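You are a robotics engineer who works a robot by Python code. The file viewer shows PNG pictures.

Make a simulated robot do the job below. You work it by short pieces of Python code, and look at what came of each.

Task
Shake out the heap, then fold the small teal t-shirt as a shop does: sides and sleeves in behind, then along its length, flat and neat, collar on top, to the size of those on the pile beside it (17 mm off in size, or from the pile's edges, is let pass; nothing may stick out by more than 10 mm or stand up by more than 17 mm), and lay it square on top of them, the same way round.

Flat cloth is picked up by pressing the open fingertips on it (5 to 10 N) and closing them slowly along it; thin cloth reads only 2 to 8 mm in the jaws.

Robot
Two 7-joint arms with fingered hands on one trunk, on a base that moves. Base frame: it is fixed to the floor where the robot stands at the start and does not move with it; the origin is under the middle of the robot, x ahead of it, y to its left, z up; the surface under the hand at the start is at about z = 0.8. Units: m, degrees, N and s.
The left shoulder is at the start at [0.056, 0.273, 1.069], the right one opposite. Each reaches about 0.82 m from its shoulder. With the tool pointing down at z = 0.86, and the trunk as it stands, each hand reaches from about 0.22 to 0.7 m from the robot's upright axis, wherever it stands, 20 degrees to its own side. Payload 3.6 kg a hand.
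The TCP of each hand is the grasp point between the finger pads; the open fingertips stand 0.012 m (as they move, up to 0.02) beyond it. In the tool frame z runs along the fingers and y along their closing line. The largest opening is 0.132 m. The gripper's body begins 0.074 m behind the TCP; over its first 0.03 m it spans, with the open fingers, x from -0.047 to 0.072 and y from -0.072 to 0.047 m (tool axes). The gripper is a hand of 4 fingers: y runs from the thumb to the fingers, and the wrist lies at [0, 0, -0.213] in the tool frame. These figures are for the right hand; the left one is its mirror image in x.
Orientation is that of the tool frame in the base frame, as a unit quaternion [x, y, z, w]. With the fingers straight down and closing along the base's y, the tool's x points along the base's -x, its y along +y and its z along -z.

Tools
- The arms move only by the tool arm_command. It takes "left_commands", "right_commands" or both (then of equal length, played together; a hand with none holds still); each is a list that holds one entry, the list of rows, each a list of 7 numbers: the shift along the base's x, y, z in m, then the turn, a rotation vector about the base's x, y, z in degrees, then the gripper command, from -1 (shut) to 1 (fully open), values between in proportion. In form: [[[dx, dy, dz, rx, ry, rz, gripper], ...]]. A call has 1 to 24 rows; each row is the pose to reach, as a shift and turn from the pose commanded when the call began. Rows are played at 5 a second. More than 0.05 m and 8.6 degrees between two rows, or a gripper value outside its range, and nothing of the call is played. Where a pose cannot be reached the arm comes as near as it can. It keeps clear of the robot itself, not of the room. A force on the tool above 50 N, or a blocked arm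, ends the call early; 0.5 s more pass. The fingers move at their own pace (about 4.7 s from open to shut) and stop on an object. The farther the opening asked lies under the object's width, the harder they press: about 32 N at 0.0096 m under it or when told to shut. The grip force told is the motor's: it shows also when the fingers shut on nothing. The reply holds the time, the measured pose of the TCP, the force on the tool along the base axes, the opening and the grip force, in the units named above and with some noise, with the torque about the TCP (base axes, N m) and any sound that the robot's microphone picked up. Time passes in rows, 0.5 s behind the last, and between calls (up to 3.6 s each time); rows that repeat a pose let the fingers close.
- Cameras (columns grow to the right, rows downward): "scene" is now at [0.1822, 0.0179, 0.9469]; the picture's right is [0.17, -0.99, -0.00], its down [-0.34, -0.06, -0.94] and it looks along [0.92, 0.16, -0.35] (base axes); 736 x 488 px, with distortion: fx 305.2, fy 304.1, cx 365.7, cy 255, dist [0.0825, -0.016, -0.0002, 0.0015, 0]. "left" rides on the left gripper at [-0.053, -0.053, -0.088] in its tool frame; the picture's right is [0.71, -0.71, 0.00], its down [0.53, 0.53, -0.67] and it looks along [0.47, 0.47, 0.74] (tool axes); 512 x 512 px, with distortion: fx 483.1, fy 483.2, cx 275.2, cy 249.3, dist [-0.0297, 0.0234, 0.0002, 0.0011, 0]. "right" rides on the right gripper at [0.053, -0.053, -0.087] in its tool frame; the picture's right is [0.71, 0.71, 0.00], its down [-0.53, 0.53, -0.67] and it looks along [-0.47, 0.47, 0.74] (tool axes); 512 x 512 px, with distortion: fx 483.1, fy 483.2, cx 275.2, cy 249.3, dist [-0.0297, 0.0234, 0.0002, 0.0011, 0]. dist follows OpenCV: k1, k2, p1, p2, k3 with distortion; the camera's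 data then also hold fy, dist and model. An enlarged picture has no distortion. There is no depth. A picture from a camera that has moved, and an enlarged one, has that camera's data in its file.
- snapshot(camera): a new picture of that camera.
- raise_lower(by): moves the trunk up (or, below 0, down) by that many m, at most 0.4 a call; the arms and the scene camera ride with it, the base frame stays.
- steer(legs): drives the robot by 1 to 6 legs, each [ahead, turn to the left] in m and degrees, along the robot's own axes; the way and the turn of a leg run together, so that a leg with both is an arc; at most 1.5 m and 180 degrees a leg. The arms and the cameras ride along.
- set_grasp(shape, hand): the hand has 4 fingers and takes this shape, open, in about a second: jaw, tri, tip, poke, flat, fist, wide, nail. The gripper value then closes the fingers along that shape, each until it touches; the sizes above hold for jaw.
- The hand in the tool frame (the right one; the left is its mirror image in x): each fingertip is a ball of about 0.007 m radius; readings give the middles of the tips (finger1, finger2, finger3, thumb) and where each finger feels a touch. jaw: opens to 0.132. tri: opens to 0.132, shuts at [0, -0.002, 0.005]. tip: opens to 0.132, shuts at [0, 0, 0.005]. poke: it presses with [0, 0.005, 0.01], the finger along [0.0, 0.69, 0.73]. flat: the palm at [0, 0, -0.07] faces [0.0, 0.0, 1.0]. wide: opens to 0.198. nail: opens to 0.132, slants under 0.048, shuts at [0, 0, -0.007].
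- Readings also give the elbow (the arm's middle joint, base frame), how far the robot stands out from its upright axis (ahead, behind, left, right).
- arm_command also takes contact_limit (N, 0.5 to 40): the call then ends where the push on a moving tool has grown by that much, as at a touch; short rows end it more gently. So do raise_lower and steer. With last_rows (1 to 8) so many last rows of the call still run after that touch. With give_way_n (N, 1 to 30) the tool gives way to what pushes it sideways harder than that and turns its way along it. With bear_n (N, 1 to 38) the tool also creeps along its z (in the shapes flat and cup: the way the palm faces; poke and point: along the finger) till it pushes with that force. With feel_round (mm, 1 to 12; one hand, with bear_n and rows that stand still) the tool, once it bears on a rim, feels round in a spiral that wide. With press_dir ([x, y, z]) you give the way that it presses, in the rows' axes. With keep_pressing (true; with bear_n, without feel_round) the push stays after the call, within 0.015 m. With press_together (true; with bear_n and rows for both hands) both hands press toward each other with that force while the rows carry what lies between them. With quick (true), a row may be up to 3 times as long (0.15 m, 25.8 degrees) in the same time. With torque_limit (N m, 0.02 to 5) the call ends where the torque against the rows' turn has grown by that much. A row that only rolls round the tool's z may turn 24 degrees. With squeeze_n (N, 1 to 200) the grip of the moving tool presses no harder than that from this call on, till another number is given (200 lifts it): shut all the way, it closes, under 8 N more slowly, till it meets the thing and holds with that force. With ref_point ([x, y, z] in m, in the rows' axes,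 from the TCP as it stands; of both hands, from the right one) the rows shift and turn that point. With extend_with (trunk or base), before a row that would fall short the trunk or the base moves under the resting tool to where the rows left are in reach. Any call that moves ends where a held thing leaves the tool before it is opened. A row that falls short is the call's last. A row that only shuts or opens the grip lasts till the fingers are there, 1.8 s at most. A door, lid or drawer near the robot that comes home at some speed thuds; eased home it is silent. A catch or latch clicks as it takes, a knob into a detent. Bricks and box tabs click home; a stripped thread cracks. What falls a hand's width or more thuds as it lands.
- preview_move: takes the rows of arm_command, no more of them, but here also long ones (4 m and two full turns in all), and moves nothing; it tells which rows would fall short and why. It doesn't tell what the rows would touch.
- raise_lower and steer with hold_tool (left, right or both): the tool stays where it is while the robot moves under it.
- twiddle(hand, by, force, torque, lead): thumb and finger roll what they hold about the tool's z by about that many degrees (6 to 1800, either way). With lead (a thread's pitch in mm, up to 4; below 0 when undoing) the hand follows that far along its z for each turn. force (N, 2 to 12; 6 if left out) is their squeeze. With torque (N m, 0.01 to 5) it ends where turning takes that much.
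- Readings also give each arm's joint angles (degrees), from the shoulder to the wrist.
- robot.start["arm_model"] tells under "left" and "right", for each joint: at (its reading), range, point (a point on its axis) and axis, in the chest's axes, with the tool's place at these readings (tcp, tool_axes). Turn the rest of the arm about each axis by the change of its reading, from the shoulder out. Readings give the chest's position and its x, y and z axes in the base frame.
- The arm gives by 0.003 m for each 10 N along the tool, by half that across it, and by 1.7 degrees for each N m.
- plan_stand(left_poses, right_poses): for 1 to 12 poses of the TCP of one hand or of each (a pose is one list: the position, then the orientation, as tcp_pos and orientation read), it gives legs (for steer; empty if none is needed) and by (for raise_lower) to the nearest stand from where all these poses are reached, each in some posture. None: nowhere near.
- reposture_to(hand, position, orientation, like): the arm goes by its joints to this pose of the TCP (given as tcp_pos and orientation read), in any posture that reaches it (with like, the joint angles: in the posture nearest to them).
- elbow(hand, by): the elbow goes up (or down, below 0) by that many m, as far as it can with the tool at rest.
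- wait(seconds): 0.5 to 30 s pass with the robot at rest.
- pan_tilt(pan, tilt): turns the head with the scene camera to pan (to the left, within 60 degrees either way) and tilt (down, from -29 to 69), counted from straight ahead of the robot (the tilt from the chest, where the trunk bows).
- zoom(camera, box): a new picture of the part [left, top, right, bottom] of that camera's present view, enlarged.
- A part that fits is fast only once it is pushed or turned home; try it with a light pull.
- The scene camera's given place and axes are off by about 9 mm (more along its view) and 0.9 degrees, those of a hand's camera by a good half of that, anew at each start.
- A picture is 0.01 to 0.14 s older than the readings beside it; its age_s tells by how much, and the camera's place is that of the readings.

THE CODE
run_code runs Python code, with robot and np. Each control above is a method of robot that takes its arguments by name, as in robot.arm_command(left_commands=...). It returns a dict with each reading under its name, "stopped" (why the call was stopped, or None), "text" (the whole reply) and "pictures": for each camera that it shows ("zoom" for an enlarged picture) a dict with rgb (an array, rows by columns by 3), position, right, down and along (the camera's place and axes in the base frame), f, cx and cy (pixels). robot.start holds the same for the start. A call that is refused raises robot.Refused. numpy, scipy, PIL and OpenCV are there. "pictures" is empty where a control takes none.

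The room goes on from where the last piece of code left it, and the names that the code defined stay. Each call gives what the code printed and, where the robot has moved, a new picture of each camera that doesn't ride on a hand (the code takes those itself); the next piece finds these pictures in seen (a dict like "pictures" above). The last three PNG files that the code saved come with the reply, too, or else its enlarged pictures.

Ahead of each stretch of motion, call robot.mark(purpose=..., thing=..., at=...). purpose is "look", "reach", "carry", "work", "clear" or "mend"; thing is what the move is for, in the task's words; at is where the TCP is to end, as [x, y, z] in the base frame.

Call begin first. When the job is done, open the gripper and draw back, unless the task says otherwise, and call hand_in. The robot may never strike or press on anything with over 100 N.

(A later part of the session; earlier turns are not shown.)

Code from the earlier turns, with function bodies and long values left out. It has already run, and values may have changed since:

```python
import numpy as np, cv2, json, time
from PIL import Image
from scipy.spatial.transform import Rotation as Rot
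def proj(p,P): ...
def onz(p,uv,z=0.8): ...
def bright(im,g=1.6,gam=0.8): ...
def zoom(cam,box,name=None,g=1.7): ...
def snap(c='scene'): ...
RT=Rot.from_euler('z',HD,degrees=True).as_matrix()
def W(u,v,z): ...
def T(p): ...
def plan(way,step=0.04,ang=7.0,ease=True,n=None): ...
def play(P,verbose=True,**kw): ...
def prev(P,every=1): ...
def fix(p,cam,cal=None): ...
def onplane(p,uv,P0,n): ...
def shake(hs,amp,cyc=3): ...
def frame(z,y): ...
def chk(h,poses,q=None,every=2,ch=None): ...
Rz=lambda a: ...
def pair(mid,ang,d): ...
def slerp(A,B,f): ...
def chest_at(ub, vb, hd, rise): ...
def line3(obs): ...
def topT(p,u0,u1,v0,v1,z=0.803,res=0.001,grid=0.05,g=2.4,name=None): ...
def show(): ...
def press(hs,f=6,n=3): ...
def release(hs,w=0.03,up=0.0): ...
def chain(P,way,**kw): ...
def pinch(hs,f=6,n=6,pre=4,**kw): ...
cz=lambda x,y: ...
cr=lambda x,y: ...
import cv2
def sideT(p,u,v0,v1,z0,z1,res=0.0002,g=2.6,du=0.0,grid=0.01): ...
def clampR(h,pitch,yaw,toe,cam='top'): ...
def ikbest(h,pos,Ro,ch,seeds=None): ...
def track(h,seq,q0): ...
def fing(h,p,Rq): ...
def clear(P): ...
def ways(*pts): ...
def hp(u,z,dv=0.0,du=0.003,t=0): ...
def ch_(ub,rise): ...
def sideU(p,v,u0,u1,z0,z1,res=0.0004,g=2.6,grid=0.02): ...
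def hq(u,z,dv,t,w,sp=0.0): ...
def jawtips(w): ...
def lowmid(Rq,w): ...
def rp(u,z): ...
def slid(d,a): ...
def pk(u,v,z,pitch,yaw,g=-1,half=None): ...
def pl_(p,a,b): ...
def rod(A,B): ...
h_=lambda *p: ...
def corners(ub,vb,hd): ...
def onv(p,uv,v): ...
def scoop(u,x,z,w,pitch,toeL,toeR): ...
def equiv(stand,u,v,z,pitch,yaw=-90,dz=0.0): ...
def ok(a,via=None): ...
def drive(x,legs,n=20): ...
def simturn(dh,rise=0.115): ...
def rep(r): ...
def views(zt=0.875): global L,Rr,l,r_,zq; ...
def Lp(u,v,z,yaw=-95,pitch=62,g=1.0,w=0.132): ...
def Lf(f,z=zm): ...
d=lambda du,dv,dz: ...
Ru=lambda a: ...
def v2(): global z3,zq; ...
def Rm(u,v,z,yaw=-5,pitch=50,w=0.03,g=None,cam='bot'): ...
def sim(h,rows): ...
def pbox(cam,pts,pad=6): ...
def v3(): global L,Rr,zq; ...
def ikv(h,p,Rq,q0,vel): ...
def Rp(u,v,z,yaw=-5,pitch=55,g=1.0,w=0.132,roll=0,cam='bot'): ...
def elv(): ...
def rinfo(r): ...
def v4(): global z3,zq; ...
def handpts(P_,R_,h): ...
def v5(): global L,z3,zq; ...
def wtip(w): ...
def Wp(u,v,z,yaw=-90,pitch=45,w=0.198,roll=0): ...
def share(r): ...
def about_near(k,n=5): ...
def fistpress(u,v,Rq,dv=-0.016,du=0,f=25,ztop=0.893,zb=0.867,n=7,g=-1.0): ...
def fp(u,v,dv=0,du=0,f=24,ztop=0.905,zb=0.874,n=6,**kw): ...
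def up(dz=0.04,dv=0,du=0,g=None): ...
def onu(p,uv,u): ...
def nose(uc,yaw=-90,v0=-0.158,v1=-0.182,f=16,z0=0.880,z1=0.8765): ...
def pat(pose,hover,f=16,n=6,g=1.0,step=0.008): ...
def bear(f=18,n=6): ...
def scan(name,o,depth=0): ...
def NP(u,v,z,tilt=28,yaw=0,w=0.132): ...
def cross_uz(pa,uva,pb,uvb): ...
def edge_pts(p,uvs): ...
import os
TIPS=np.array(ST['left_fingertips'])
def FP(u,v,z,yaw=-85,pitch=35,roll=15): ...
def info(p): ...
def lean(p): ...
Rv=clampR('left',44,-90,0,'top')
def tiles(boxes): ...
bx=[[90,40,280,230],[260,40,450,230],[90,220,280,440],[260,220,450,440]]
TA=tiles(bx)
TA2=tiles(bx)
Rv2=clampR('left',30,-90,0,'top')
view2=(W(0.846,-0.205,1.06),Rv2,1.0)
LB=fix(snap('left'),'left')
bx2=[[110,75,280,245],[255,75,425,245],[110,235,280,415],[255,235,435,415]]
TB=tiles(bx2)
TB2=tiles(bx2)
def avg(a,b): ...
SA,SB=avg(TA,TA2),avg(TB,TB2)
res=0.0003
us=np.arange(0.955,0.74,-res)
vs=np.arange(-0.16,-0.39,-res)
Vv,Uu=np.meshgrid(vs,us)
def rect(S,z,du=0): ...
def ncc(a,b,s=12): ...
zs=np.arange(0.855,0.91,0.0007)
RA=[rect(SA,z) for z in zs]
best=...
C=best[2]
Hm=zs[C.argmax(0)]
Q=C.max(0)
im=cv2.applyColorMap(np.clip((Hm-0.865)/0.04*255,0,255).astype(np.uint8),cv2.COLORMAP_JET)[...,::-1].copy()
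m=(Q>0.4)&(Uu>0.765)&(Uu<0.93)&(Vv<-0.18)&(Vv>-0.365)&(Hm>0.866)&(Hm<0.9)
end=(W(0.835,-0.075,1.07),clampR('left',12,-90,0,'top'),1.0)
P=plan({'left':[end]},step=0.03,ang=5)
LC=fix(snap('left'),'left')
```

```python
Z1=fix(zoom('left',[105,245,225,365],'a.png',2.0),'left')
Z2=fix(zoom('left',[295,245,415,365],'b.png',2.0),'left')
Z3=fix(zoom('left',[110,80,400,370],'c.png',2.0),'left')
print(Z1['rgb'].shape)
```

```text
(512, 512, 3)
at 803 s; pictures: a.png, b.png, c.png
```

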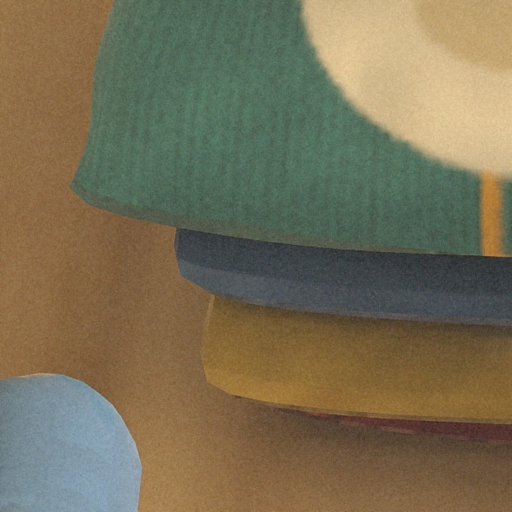

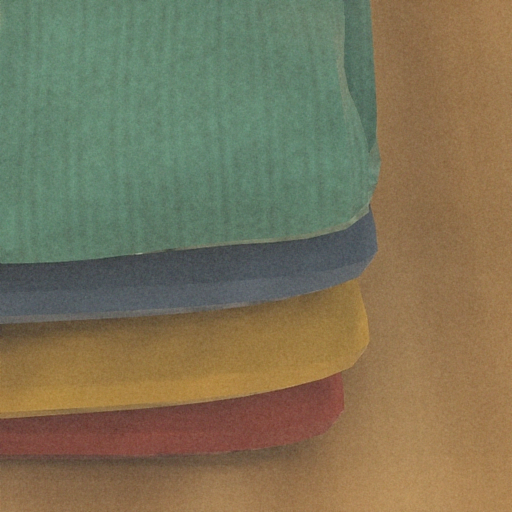

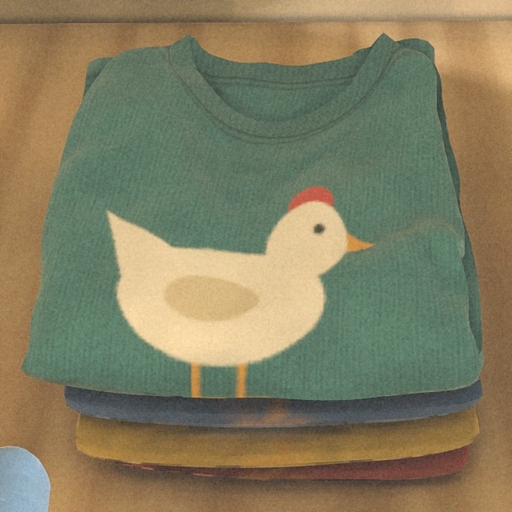

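```python
def at(p,uv,zz): return [np.round(T(onz(p,np.array([uv],float),z)[0]),4).tolist() for z in zz]
print('teal far corner',at(Z1,(72,186),(0.865,0.87,0.875,0.88)))
print('teal far tube',at(Z3,(42,240),(0.88,0.885)))
print('blue far',at(Z1,(175,245),(0.85,0.855)))
print('yellow far',at(Z1,(201,360),(0.83,0.835)))
print('teal near',at(Z2,(380,165),(0.865,0.87)))
print('teal near mid',at(Z3,(471,245),(0.865,0.87)))
print('blue near',at(Z2,(377,245),(0.85,0.855)))
print('yellow near',at(Z2,(369,335),(0.83,0.835)))
print('red near',at(Z2,(344,408),(0.81,0.815)))
print('hem far',at(Z3,(88,62),(0.865,0.87)),'hem near',at(Z3,(434,48),(0.865,0.87)))
# fold corner of yellow in LB for its v
print(at(LB,(158,405),(0.83,0.835)),at(LB,(415,401),(0.83,0.835)), at(LB,(141,392),(0.87,)))
```

```text
teal far corner [[0.9451, -0.1873, 0.865], [0.9433, -0.1842, 0.87], [0.9414, -0.1811, 0.875], [0.9395, -0.1781, 0.88]]
teal far tube [[0.9433, -0.2429, 0.88], [0.9413, -0.2386, 0.885]]
blue far [[0.9305, -0.1846, 0.85], [0.9289, -0.1817, 0.855]]
yellow far [[0.9281, -0.1726, 0.83], [0.9267, -0.1701, 0.835]]
teal near [[0.7562, -0.1929, 0.865], [0.7575, -0.1898, 0.87]]
teal near mid [[0.7541, -0.2542, 0.865], [0.7554, -0.25, 0.87]]
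blue near [[0.7548, -0.186, 0.85], [0.7561, -0.1831, 0.855]]
yellow near [[0.7534, -0.179, 0.83], [0.7547, -0.1764, 0.835]]
red near [[0.755, -0.1743, 0.81], [0.7562, -0.1719, 0.815]]
hem far [[0.9468, -0.3818, 0.865], [0.9449, -0.3755, 0.87]] hem near [[0.7576, -0.3958, 0.865], [0.7589, -0.3892, 0.87]]
[[0.9248, -0.1697, 0.83], [0.9236, -0.1697, 0.835]] [[0.7532, -0.1724, 0.83], [0.7546, -0.1723, 0.835]] [[0.9261, -0.1768, 0.87]]
at 803 s; pictures: none, as the robot has not moved
```

```python
def FQ(u,v,z,yaw,pitch,roll,k):
    Rq=clampR('left',pitch,yaw,0,'top')
    ax=RT@Rz(yaw)@np.array([1.,0,0]); Rq=Rot.from_rotvec(np.radians(roll)*ax).as_matrix()@Rq
    return (W(u,v,z)-Rq@TIPS[k],Rq,1.0)
def leank(p,k):
    t=TIPS[k]; b=np.r_[t[:2]/0.073*0.03,-0.07]; v=T(p[1]@(b-t)); return np.degrees(np.arctan2(-v[0],v[2])),np.degrees(np.arctan2(v[1],v[2]))
for vv in (-0.184,-0.25,-0.335,-0.362):
    out=[]
    for k in (1,2):
        for yaw in range(-95,-10,5):
            for pitch in range(15,80,5):
                for roll in range(-45,50,5):
                    p=FQ(0.951,vv,0.869,yaw,pitch,roll,k)
                    wr=T(p[0]+p[1]@np.array([0,0,-0.213])); dd=np.linalg.norm(wr-np.array([0.3685,0.111,1.11]))
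                    if dd>0.592: continue
                    tt=np.array([T(p[0]+p[1]@t) for i,t in enumerate(TIPS) if i!=k])
                    if tt[:,0].max()>1.058 or tt[:,1].min()<-0.475: continue
                    if any((t[0]<0.975 and t[2]<0.904) or t[2]<0.83 for t in tt): continue
                    l=leank(p,k); out.append((round(l[0],1),round(l[1],1),k,yaw,pitch,roll,round(dd,3),round(tt[:,0].max(),3)))
    out.sort(); print(vv); 
    for k in (1,2): print('  ',[tuple(float(a) for a in x) for x in out if x[2]==k][:3])
```

```text
-0.184
   [(-1.1, 25.0, 1.0, -20.0, 60.0, -45.0, 0.588, 1.047), (-1.0, 26.4, 1.0, -30.0, 55.0, -45.0, 0.591, 1.045), (0.3, 30.7, 1.0, -45.0, 45.0, -45.0, 0.59, 1.039)]
   [(-7.5, 55.4, 2.0, -70.0, 15.0, 0.0, 0.587, 1.057), (-5.4, 50.3, 2.0, -80.0, 15.0, 15.0, 0.592, 1.05), (-5.3, 28.4, 2.0, -75.0, 40.0, 10.0, 0.592, 1.053)]
-0.25
   [(3.9, 26.2, 1.0, -20.0, 55.0, -45.0, 0.592, 1.044), (5.5, 21.6, 1.0, -20.0, 55.0, -40.0, 0.592, 1.043), (6.1, 30.3, 1.0, -35.0, 45.0, -45.0, 0.587, 1.04)]
   [(-0.6, 37.8, 2.0, -70.0, 30.0, 10.0, 0.59, 1.05), (-0.3, 55.5, 2.0, -65.0, 15.0, 0.0, 0.585, 1.056), (0.4, 36.3, 2.0, -75.0, 30.0, 15.0, 0.591, 1.048)]
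-0.335
   [(17.0, 30.2, 1.0, -25.0, 40.0, -45.0, 0.592, 1.034), (18.8, 30.1, 1.0, -35.0, 35.0, -40.0, 0.591, 1.03), (19.0, 36.7, 1.0, -40.0, 30.0, -45.0, 0.587, 1.031)]
   [(11.8, 46.6, 2.0, -60.0, 20.0, 10.0, 0.591, 1.042), (13.3, 39.9, 2.0, -60.0, 25.0, 15.0, 0.59, 1.038), (13.4, 38.8, 2.0, -65.0, 25.0, 20.0, 0.591, 1.039)]
-0.362
   [(24.6, 38.6, 1.0, -40.0, 25.0, -45.0, 0.589, 1.027), (24.8, 29.7, 1.0, -20.0, 35.0, -45.0, 0.59, 1.027), (25.1, 34.0, 1.0, -30.0, 30.0, -45.0, 0.588, 1.027)]
   [(18.5, 47.6, 2.0, -50.0, 20.0, 5.0, 0.59, 1.046), (18.9, 42.5, 2.0, -45.0, 25.0, 5.0, 0.59, 1.049), (18.9, 47.9, 2.0, -40.0, 25.0, -5.0, 0.589, 1.056)]
at 803 s; pictures: none, as the robot has not moved
```

```python
oA=(-68,25,10,2); oB=(-50,20,5,2)
for p in (FQ(0.956,-0.184,0.870,*oA),FQ(0.952,-0.25,0.870,*oA),FQ(0.951,-0.335,0.870,*oB),FQ(0.951,-0.362,0.870,*oB)):
    info(p); print(leank(p,2))
P=plan({'left':[FQ(0.945,-0.165,0.93,*oA),FQ(0.957,-0.182,0.89,*oA),FQ(0.955,-0.184,0.870,*oA)]},step=0.03,ang=5); prev(P)
P2=chain(P,{'left':[FQ(0.952,-0.25,0.870,*oA),FQ(0.951,-0.335,0.870,*oB),FQ(0.951,-0.362,0.870,*oB)]},step=0.03,ang=5); prev(P2)
for q in P['left']:
    tt=np.array([T(q[0]+q[1]@t) for t in TIPS]); k=np.argmin(tt[:,2]); print(np.round(tt[k],3),round(tt[:,0].max(),3),end=' | ')
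```

```text
TCP [ 1.002 -0.184  0.928] tips [[1.052, -0.192, 0.98], [1.051, -0.146, 0.889], [0.956, -0.184, 0.87], [0.957, -0.23, 0.962]]
 wrist [ 0.915 -0.011  1.016] 0.568 cam [ 0.967 -0.146  1.031]
(np.float64(2.206214682616915), np.float64(42.445189963158846))
TCP [ 0.998 -0.25   0.928] tips [[1.048, -0.258, 0.98], [1.047, -0.212, 0.889], [0.952, -0.25, 0.87], [0.953, -0.296, 0.962]]
 wrist [ 0.911 -0.077  1.016] 0.582 cam [ 0.963 -0.212  1.031]
(np.float64(2.206214682616915), np.float64(42.445189963158846))
TCP [ 0.995 -0.315  0.925] tips [[1.046, -0.301, 0.976], [1.03, -0.268, 0.88], [0.951, -0.335, 0.87], [0.966, -0.367, 0.967]]
 wrist [ 0.862 -0.165  0.998] 0.576 cam [ 0.952 -0.276  1.025]
(np.float64(18.504128794974722), np.float64(47.64248025033377))
TCP [ 0.995 -0.342  0.925] tips [[1.046, -0.328, 0.976], [1.03, -0.295, 0.88], [0.951, -0.362, 0.87], [0.966, -0.394, 0.967]]
 wrist [ 0.862 -0.192  0.998] 0.59 cam [ 0.952 -0.303  1.025]
(np.float64(18.504128794974722), np.float64(47.64248025033377))
every row is in reach
left fingertips at the last pose, as now bent (base frame): [[1.067, -0.055, 0.981], [1.059, -0.009, 0.889], [0.971, -0.06, 0.871], [0.978, -0.105, 0.964]]
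every row is in reach
left fingertips at the last pose, as now bent (base frame): [[1.08, -0.19, 0.977], [1.06, -0.161, 0.88], [0.99, -0.236, 0.871], [1.01, -0.266, 0.968]]
[ 0.795 -0.077  1.011] 0.899 | [ 0.819 -0.091  0.998] 0.922 | [ 0.843 -0.105  0.985] 0.945 | [ 0.867 -0.119  0.972] 0.968 | [ 0.89  -0.133  0.959] 0.99 | [ 0.915 -0.147  0.946] 1.012 | [ 0.939 -0.161  0.933] 1.035 | [ 0.951 -0.173  0.911] 1.046 | [ 0.956 -0.183  0.884] 1.052 | [ 0.955 -0.184  0.87 ] 1.051 |
at 803 s; pictures: scene
```

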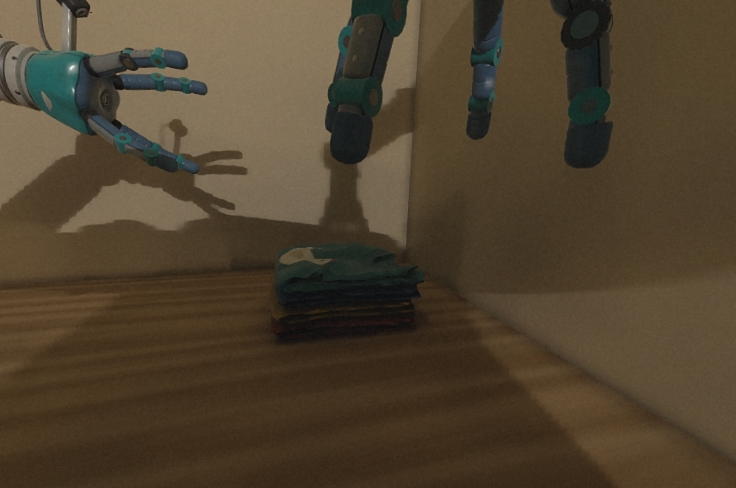

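```python
wu=at(LC,(38,93),(0.802,)),at(LC,(20,132),(0.802,)); print(wu)
assert min(wu[0][0][0],wu[1][0][0])>1.078
robot.mark(purpose='work',thing='teal t-shirt: tuck its far fold corner and hem in',at=[float(x) for x in FQ(0.935,-0.184,0.870,*oA)[0]])
r=play(P,verbose=False); share(r)
L=fix(snap('left'),'left'); Image.fromarray(bright(L['rgb'],1.9)).save('b.png'); print(T(L['position']))
topT(L,0.88,0.98,-0.40,-0.15,z=0.870,res=0.00025,grid=0.01,g=1.9,name='c.png')
```

```text
([[1.1253, -0.5029, 0.802]], [[1.1242, -0.4311, 0.802]])
F [-0.  -0.3  0.6] M [0.07 0.01 0.02] centre of push u 0.987 tips [ 1.0494 -0.1463  0.8884] [ 0.9549 -0.1853  0.8706] []
[ 0.96784258 -0.14806312  1.0293808 ]
at 806 s; pictures: scene, b.png, c.png
```

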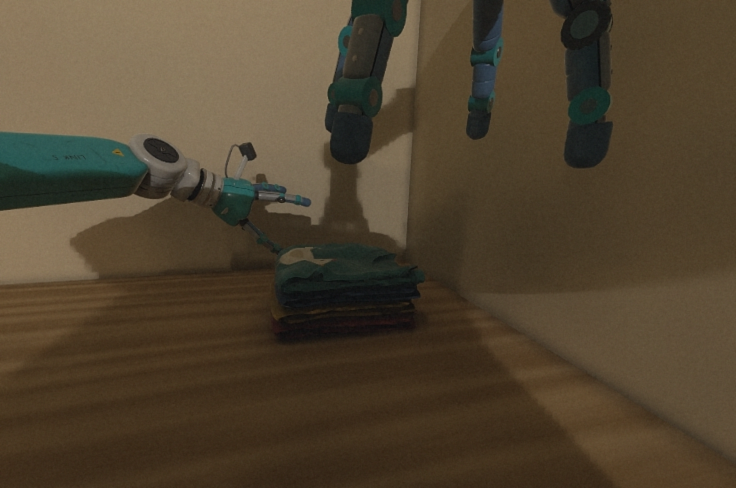

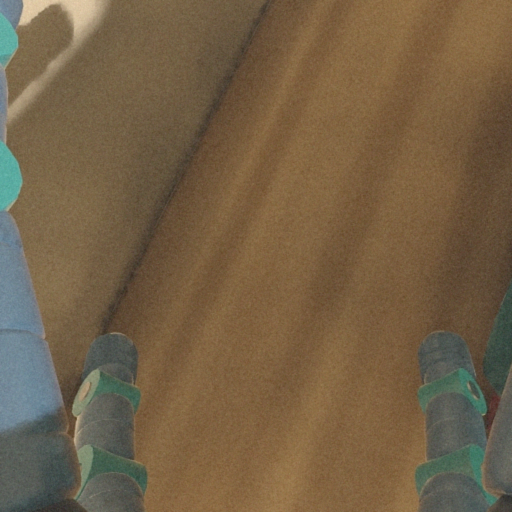

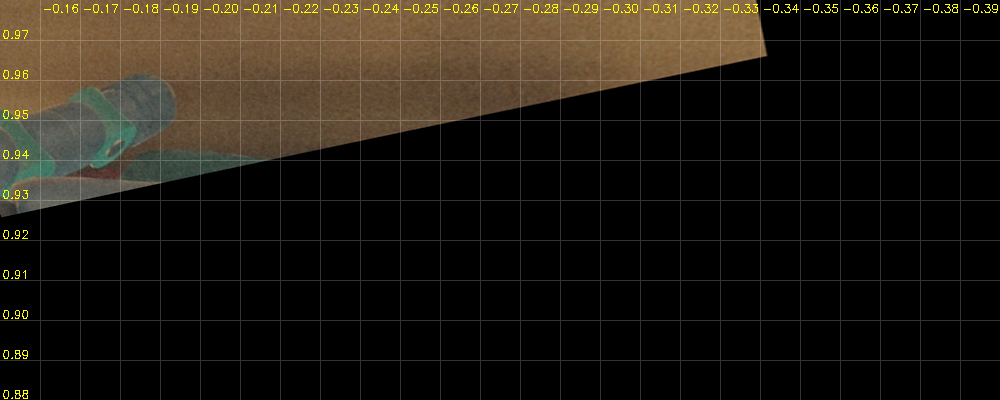

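```python
r=play(plan({'left':[FQ(0.949,-0.191,0.869,*oA),FQ(0.934,-0.191,0.8695,*oA)]},step=0.005),verbose=False,contact_limit=2.5); share(r); print(r['stopped'])
L=fix(snap('left'),'left')
topT(L,0.90,0.97,-0.30,-0.15,z=0.870,res=0.00025,grid=0.01,g=2.2,name='t.png'); A_=np.array(Image.open('t.png'))
zq=fix(zoom('scene',[245,215,455,355],'a.png',1.7),'scene')
r=play(plan({'left':[FQ(0.951,-0.193,0.8695,*oA),FQ(0.951,-0.218,0.869,*oA)]},step=0.01),verbose=False)
L=fix(snap('left'),'left'); Image.fromarray(bright(L['rgb'],1.9)).save('b.png')
topT(L,0.90,0.97,-0.30,-0.15,z=0.870,res=0.00025,grid=0.01,g=2.2,name='t.png'); B_=np.array(Image.open('t.png')); os.remove('t.png')
Image.fromarray(np.vstack([A_,B_])).save('c.png')
```

```text
F [0.  0.1 0.5] M [ 0.05 -0.02  0.02] centre of push u 1.011 tips [ 1.0287 -0.1526  0.8877] [ 0.9342 -0.1915  0.8696] []
None
at 809 s; pictures: scene, a.png, b.png, c.png
```

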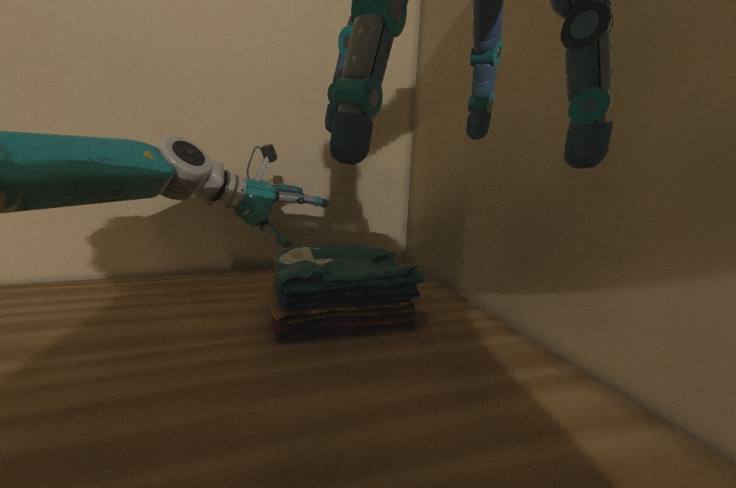

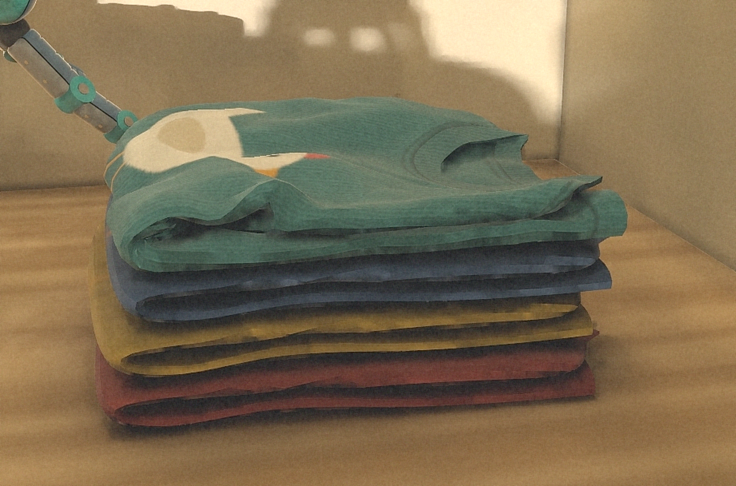

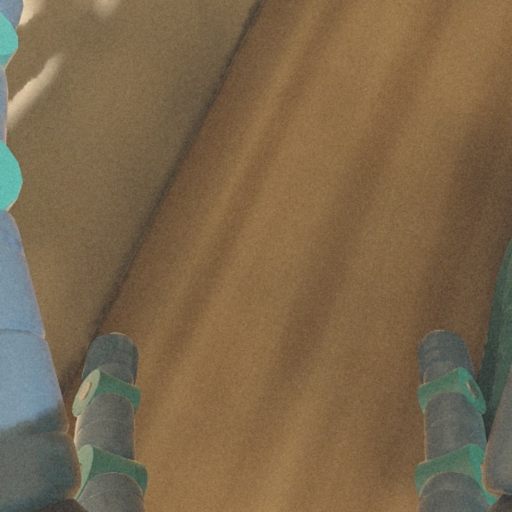

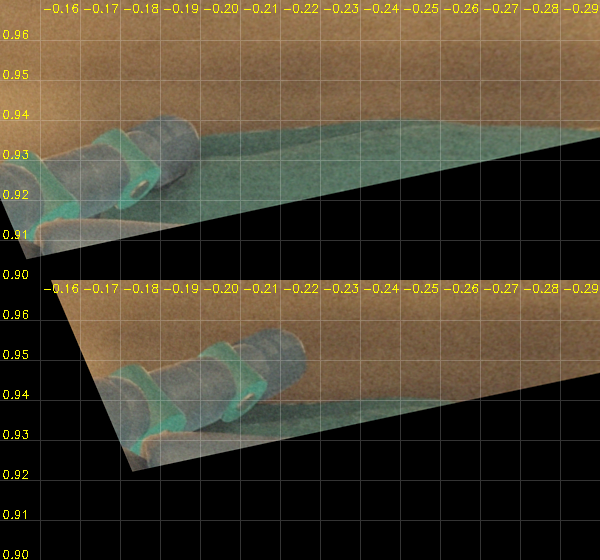

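```python
ims=[]
def shot(v0,v1):
    global L
    L=fix(snap('left'),'left')
    topT(L,0.91,0.96,v0,v1,z=0.868,res=0.00025,grid=0.01,g=2.2,name='t.png'); ims.append(np.array(Image.open('t.png'))); os.remove('t.png')
r=play(plan({'left':[FQ(0.949,-0.220,0.8645,*oA),FQ(0.937,-0.220,0.865,*oA)]},step=0.005),verbose=False,contact_limit=2); share(r); print(r['stopped'])
shot(-0.39,-0.16)
r=play(plan({'left':[FQ(0.950,-0.223,0.865,*oA),FQ(0.950,-0.248,0.865,*oA)]},step=0.01),verbose=False)
shot(-0.39,-0.16)
r=play(plan({'left':[FQ(0.937,-0.249,0.865,*oA)]},step=0.005),verbose=False,contact_limit=2); share(r); print(r['stopped'])
shot(-0.39,-0.16)
Image.fromarray(np.vstack(ims)).save('c.png')
zq=fix(zoom('scene',[245,215,455,355],'a.png',1.7),'scene')
```

```text
F [ 0.3 -0.   0.5] M [0.05 0.   0.  ] centre of push u 0.943 tips [ 1.0318 -0.1816  0.8836] [ 0.9373 -0.2205  0.8651] []
None
F [0.3 0.1 0.3] M [ 0.01 -0.01  0.  ] centre of push u 0.963 tips [ 1.0319 -0.2108  0.8837] [ 0.9374 -0.2496  0.8649] []
None
at 813 s; pictures: scene, c.png, a.png
```

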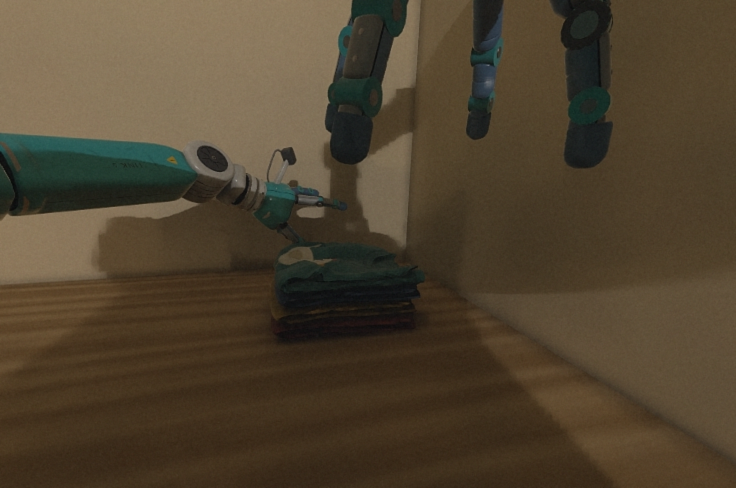

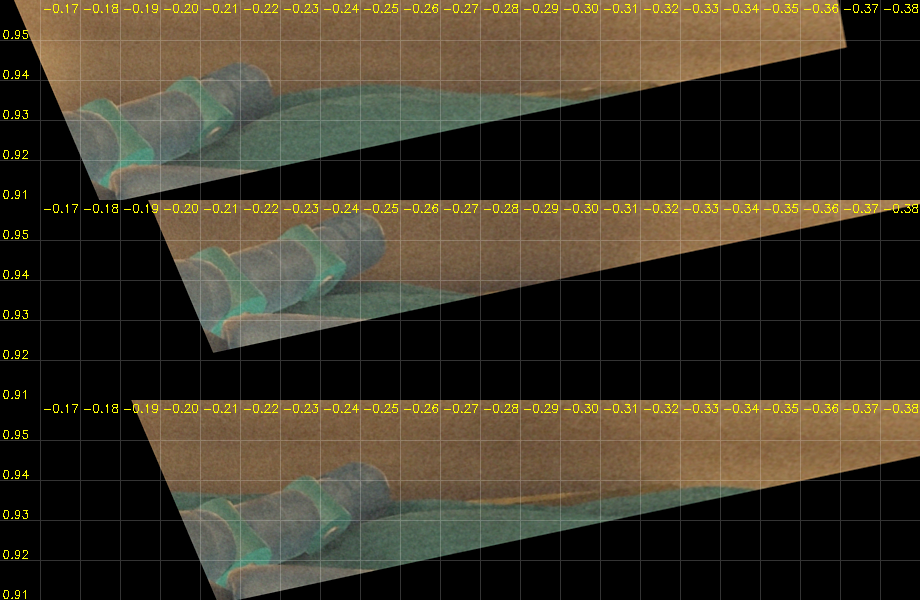

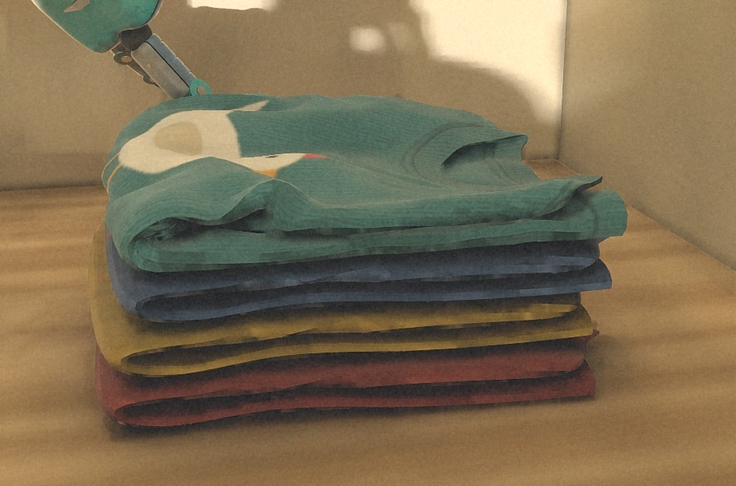

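```python
ims=[]
r=play(plan({'left':[FQ(0.953,-0.252,0.866,*oA)]},step=0.01),verbose=False)
shot(-0.39,-0.16)
r=play(plan({'left':[FQ(0.957,-0.30,0.867,-58,22,7,2),FQ(0.953,-0.345,0.867,*oB)]},step=0.02,ang=4),verbose=False); share(r)
shot(-0.39,-0.16)
Image.fromarray(bright(L['rgb'],1.9)).save('b.png')
Image.fromarray(np.vstack(ims)).save('c.png')
zq=fix(zoom('scene',[245,215,455,355],'a.png',1.7),'scene')
```

```text
F [ 0.1 -0.2  0.1] M [-0.   -0.01  0.01] centre of push u 1.055 tips [ 1.0325 -0.2782  0.877 ] [ 0.9534 -0.3447  0.8674] []
at 816 s; pictures: scene, b.png, c.png, a.png
```

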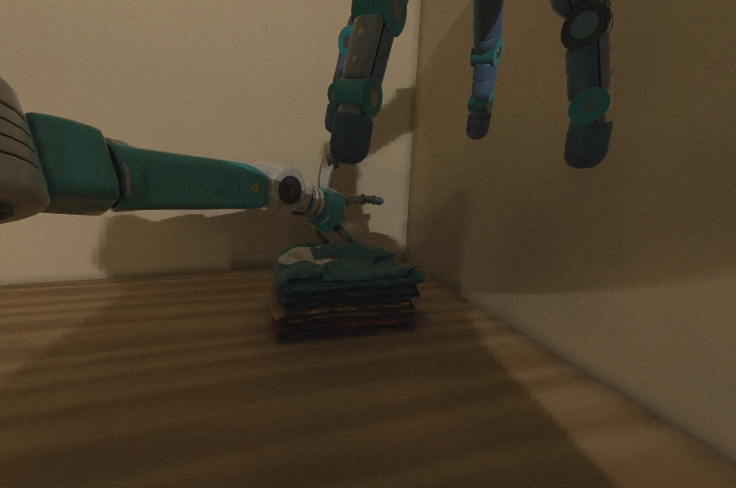

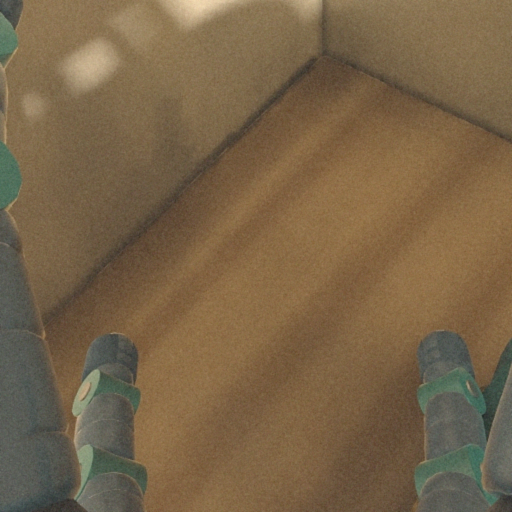

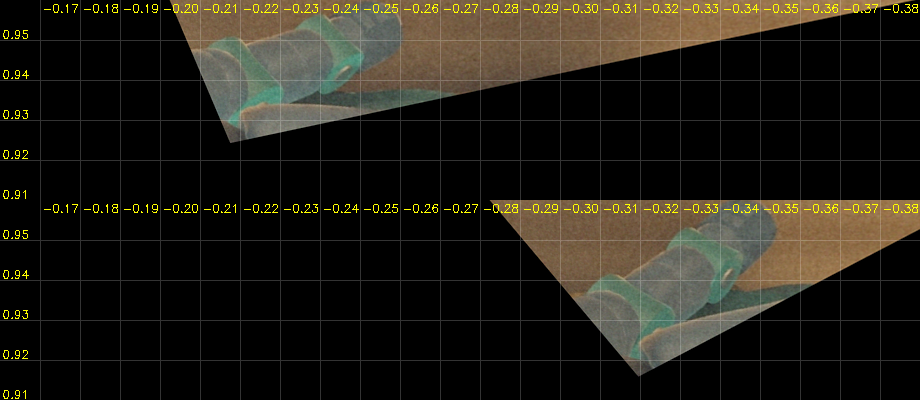

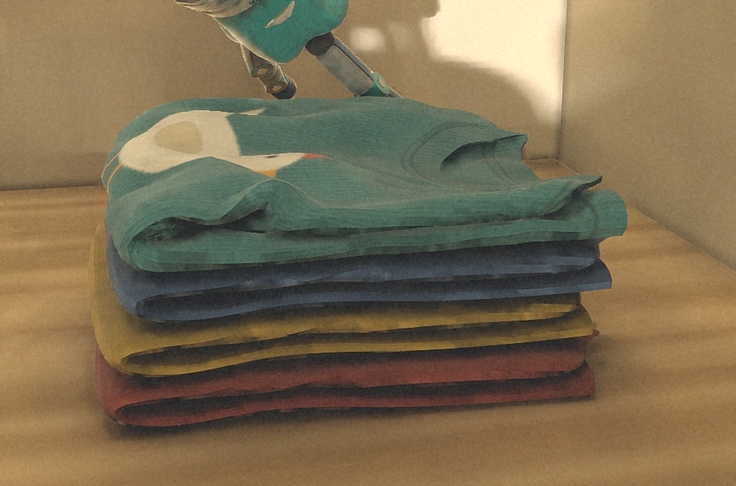

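```python
ims=[]
r=play(plan({'left':[FQ(0.949,-0.357,0.867,*oB),FQ(0.9355,-0.357,0.8675,*oB)]},step=0.005),verbose=False,contact_limit=2); share(r); print(r['stopped'])
shot(-0.39,-0.16)
r=play(plan({'left':[FQ(0.950,-0.355,0.868,*oB)]},step=0.008),verbose=False)
shot(-0.39,-0.16)
Image.fromarray(np.vstack(ims)).save('c.png')
zq=fix(zoom('scene',[245,215,455,355],'a.png',1.7),'scene')
view=(W(0.846,-0.252,1.045),Rv,1.0)
P=plan({'left':[FQ(0.951,-0.345,0.90,*oB),FQ(0.93,-0.31,0.94,-58,25,4,2),view]},step=0.03,ang=5); prev(P)
for q in P['left']:
    tt=np.array([T(q[0]+q[1]@t) for t in TIPS]); k=np.argmin(tt[:,2]); print(np.round(tt[k],3),end=' | ')
```

```text
F [ 0.2 -0.   0.2] M [-0.01 -0.01 -0.01] centre of push u 0.967 tips [ 1.0152 -0.2899  0.8775] [ 0.9362 -0.3566  0.8679] []
None
every row is in reach
left fingertips at the last pose, as now bent (base frame): [[0.928, -0.173, 1.079], [0.918, -0.102, 1.005], [0.816, -0.116, 1.005], [0.826, -0.186, 1.079]]
[ 0.95  -0.351  0.881] | [ 0.948 -0.34   0.906] | [ 0.937 -0.322  0.927] | [ 0.923 -0.306  0.943] | [ 0.905 -0.294  0.95 ] | [ 0.887 -0.283  0.958] | [ 0.869 -0.271  0.966] | [ 0.852 -0.26   0.974] | [ 0.835 -0.248  0.982] | [ 0.818 -0.236  0.991] | [ 0.802 -0.225  0.999] | [ 0.794 -0.22   1.004] |
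at 818 s; pictures: scene, c.png, a.png
```

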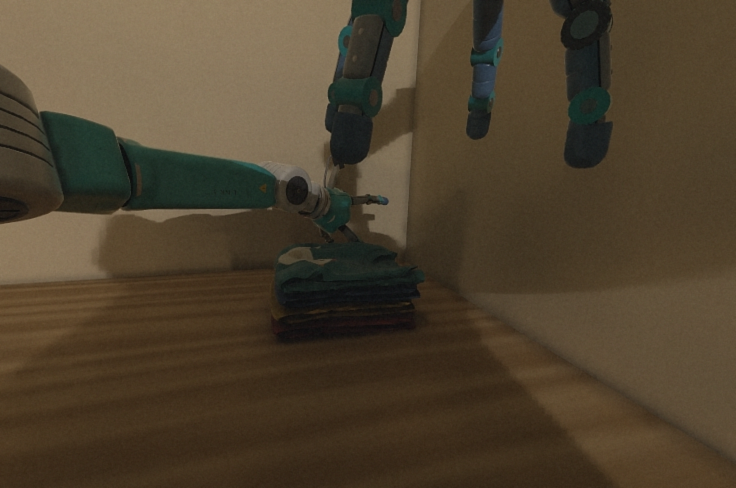

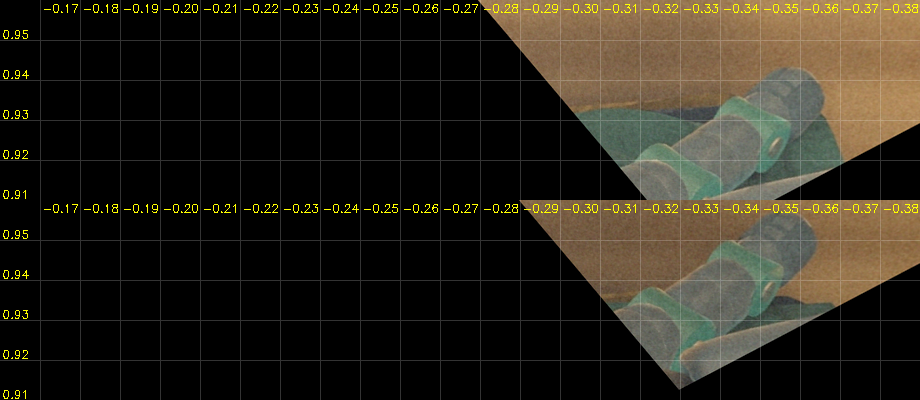

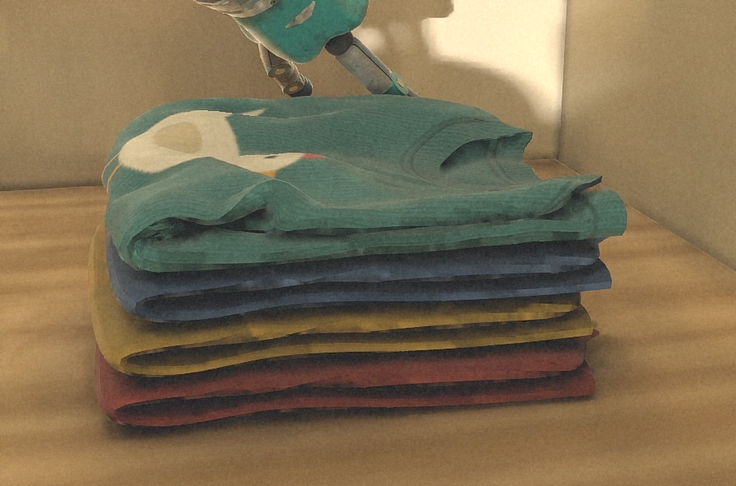

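```python
robot.mark(purpose='clear',thing='teal t-shirt',at=[float(x) for x in view2[0]])
r=play(P,verbose=False)
LA=fix(snap('left'),'left')
bx=[[90,35,280,230],[260,35,450,230],[90,220,280,430],[260,220,450,430]]
TA=tiles(bx); TA2=tiles(bx)
r=play(plan({'left':[view2]},step=0.025,ang=5))
LB=fix(snap('left'),'left'); TB=tiles(bx2); TB2=tiles(bx2)
topT(LA,0.725,0.965,-0.41,-0.15,z=0.875,res=0.0003,grid=0.01,g=1.9,name='b.png')
zq=fix(zoom('scene',[265,230,435,345],'a.png',1.8),'scene')
SA,SB=avg(TA,TA2),avg(TB,TB2)
RA=[rect(SA,z) for z in zs]
best=None
for du in (0.0004,0.0007,0.001,0.0013):
    C=np.array([ncc(a,rect(SB,z,du)) for a,z in zip(RA,zs)])
    sc=C.max(0)[100:600,100:650].mean(); print(du,sc)
    if best is None or sc>best[0]: best=(sc,du,C)
C=best[2]; Hm=zs[C.argmax(0)]; Q=C.max(0)
im=cv2.applyColorMap(np.clip((Hm-0.865)/0.04*255,0,255).astype(np.uint8),cv2.COLORMAP_JET)[...,::-1].copy(); im[Q<0.25]=0
for u in np.arange(0.76,0.945,0.02):
    for v in np.arange(-0.18,-0.38,-0.02):
        i=int((0.955-u)/res); j=int((-0.16-v)/res)
        if Q[i,j]>0.25: cv2.putText(im,'%d'%round(Hm[i,j]*1000-800),(j-8,i+4),0,0.45,(0,0,0),1)
Image.fromarray(im).save('c.png')
m=(Q>0.4)&(Uu>0.765)&(Uu<0.93)&(Vv<-0.18)&(Vv>-0.365)&(Hm>0.866)&(Hm<0.905)
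print('top heights pct',np.round(np.percentile(Hm[m],[5,50,95,99.8]),4))
```

```text
t=822.2 stopped=None
 left T=[ 0.8468 -0.2045  1.0607] F=[0.0, -0.3, -0.2] w=0.1319 gf=0.1 q=[67.2, 55.6, -37.3, 79.6, -69.5, 60.0, -81.5] elbowT=[0.67 0.19 1.07]
 right T=[ 0.5453 -0.2616  1.04  ] F=[-0.1, 0.4, -0.4] w=0.1319 gf=0.0 q=[153.1, 29.3, -117.9, 107.9, 138.3, -47.1, 15.5] elbowT=[ 0.3  -0.42  1.39]
 > left joints allow a turn about the tool's z of: [90.0, -320.0]
 chest [ 0.219 -0.125  1.094]
0.0004 0.36205423
0.0007 0.452065
0.001 0.59753525
0.0013 0.68644917
top heights pct [0.8718 0.8851 0.8942 0.897 ]
at 822 s; pictures: scene, b.png, a.png, c.png
```

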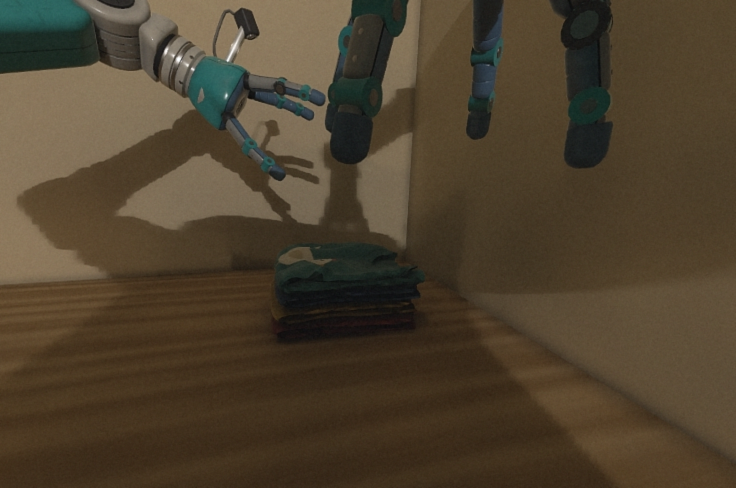

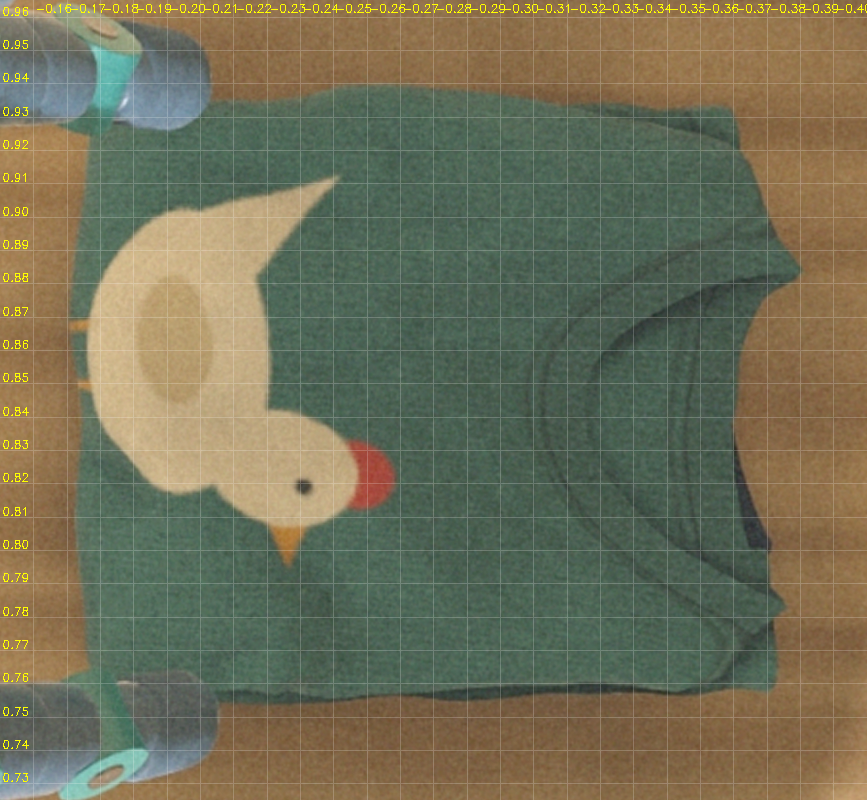

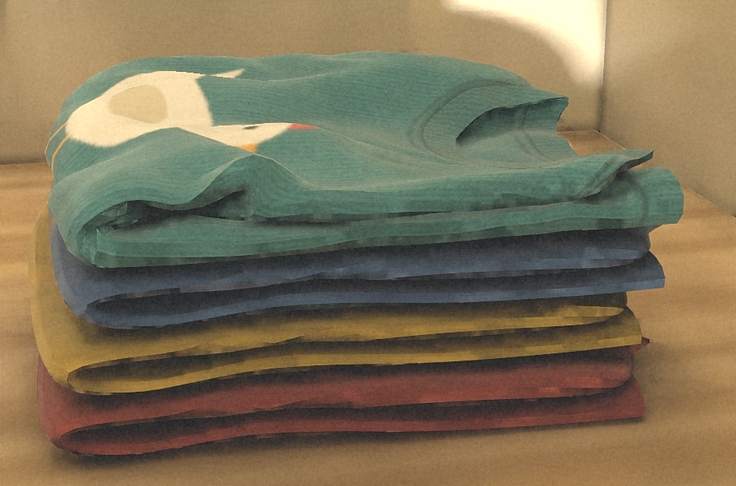

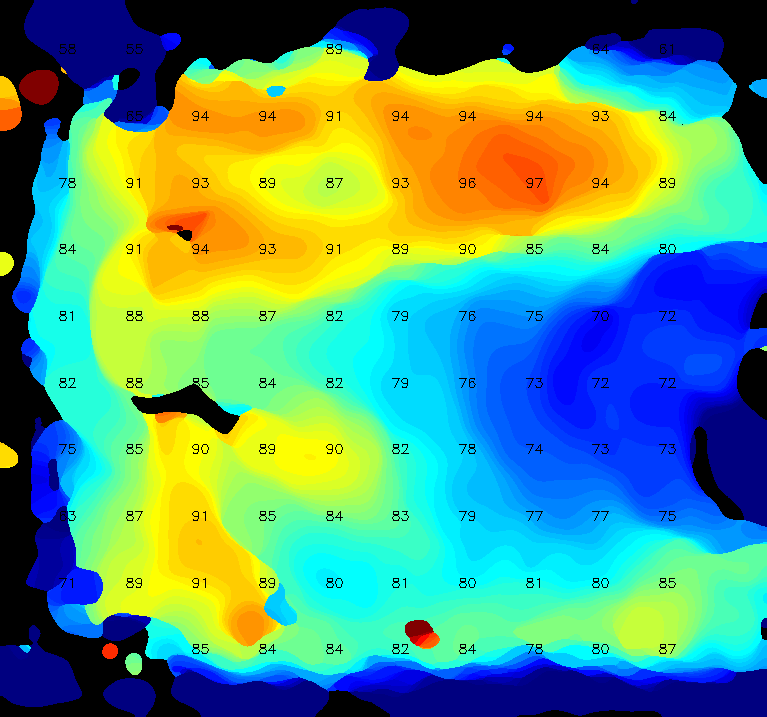

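```python
hv=Lp(0.8535,-0.313,0.915,-90,45); ps=Lp(0.8535,-0.313,0.886,-90,45); info(ps)
robot.mark(purpose='work',thing='teal t-shirt: pat the bulge at its far shoulder flat',at=[float(x) for x in ps[0]])
P=chain(plan({'left':[hv]},step=0.025,ang=5),{'left':[ps]},step=0.008,ang=3); prev(P)
r=play(P,verbose=False); share(r)
r=bear(8,6)
zq=fix(zoom('scene',[265,230,435,345],'b.png',1.8),'scene')
r=up(0.04)
zq=fix(zoom('scene',[265,230,435,345],'a.png',1.8),'scene')
L=fix(snap('left'),'left'); Image.fromarray(bright(L['rgb'],1.9)).save('c.png')
```

```text
TCP [ 0.854 -0.346  0.926] tips [[0.905, -0.386, 0.959], [0.906, -0.313, 0.886], [0.802, -0.313, 0.885], [0.801, -0.386, 0.959]]
 wrist [ 0.854 -0.195  1.077] 0.575 cam [ 0.854 -0.337  1.041]
every row is in reach
left fingertips at the last pose, as now bent (base frame): [[0.948, -0.266, 0.96], [0.938, -0.194, 0.886], [0.836, -0.207, 0.886], [0.845, -0.279, 0.96]]
F [-0.1  0.   0.4] M [-0.01 -0.07  0.02] centre of push u 1.039 tips [ 0.9052 -0.3127  0.8858] [ 0.8014 -0.313   0.8851] []
F [-0.8  0.5  6.7] M [ 0.27 -0.33  0.09] centre of push u 0.909 tips [ 0.9054 -0.3146  0.8782] [ 0.8029 -0.3132  0.8761] []
at 828 s; pictures: scene, b.png, a.png, c.png
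```

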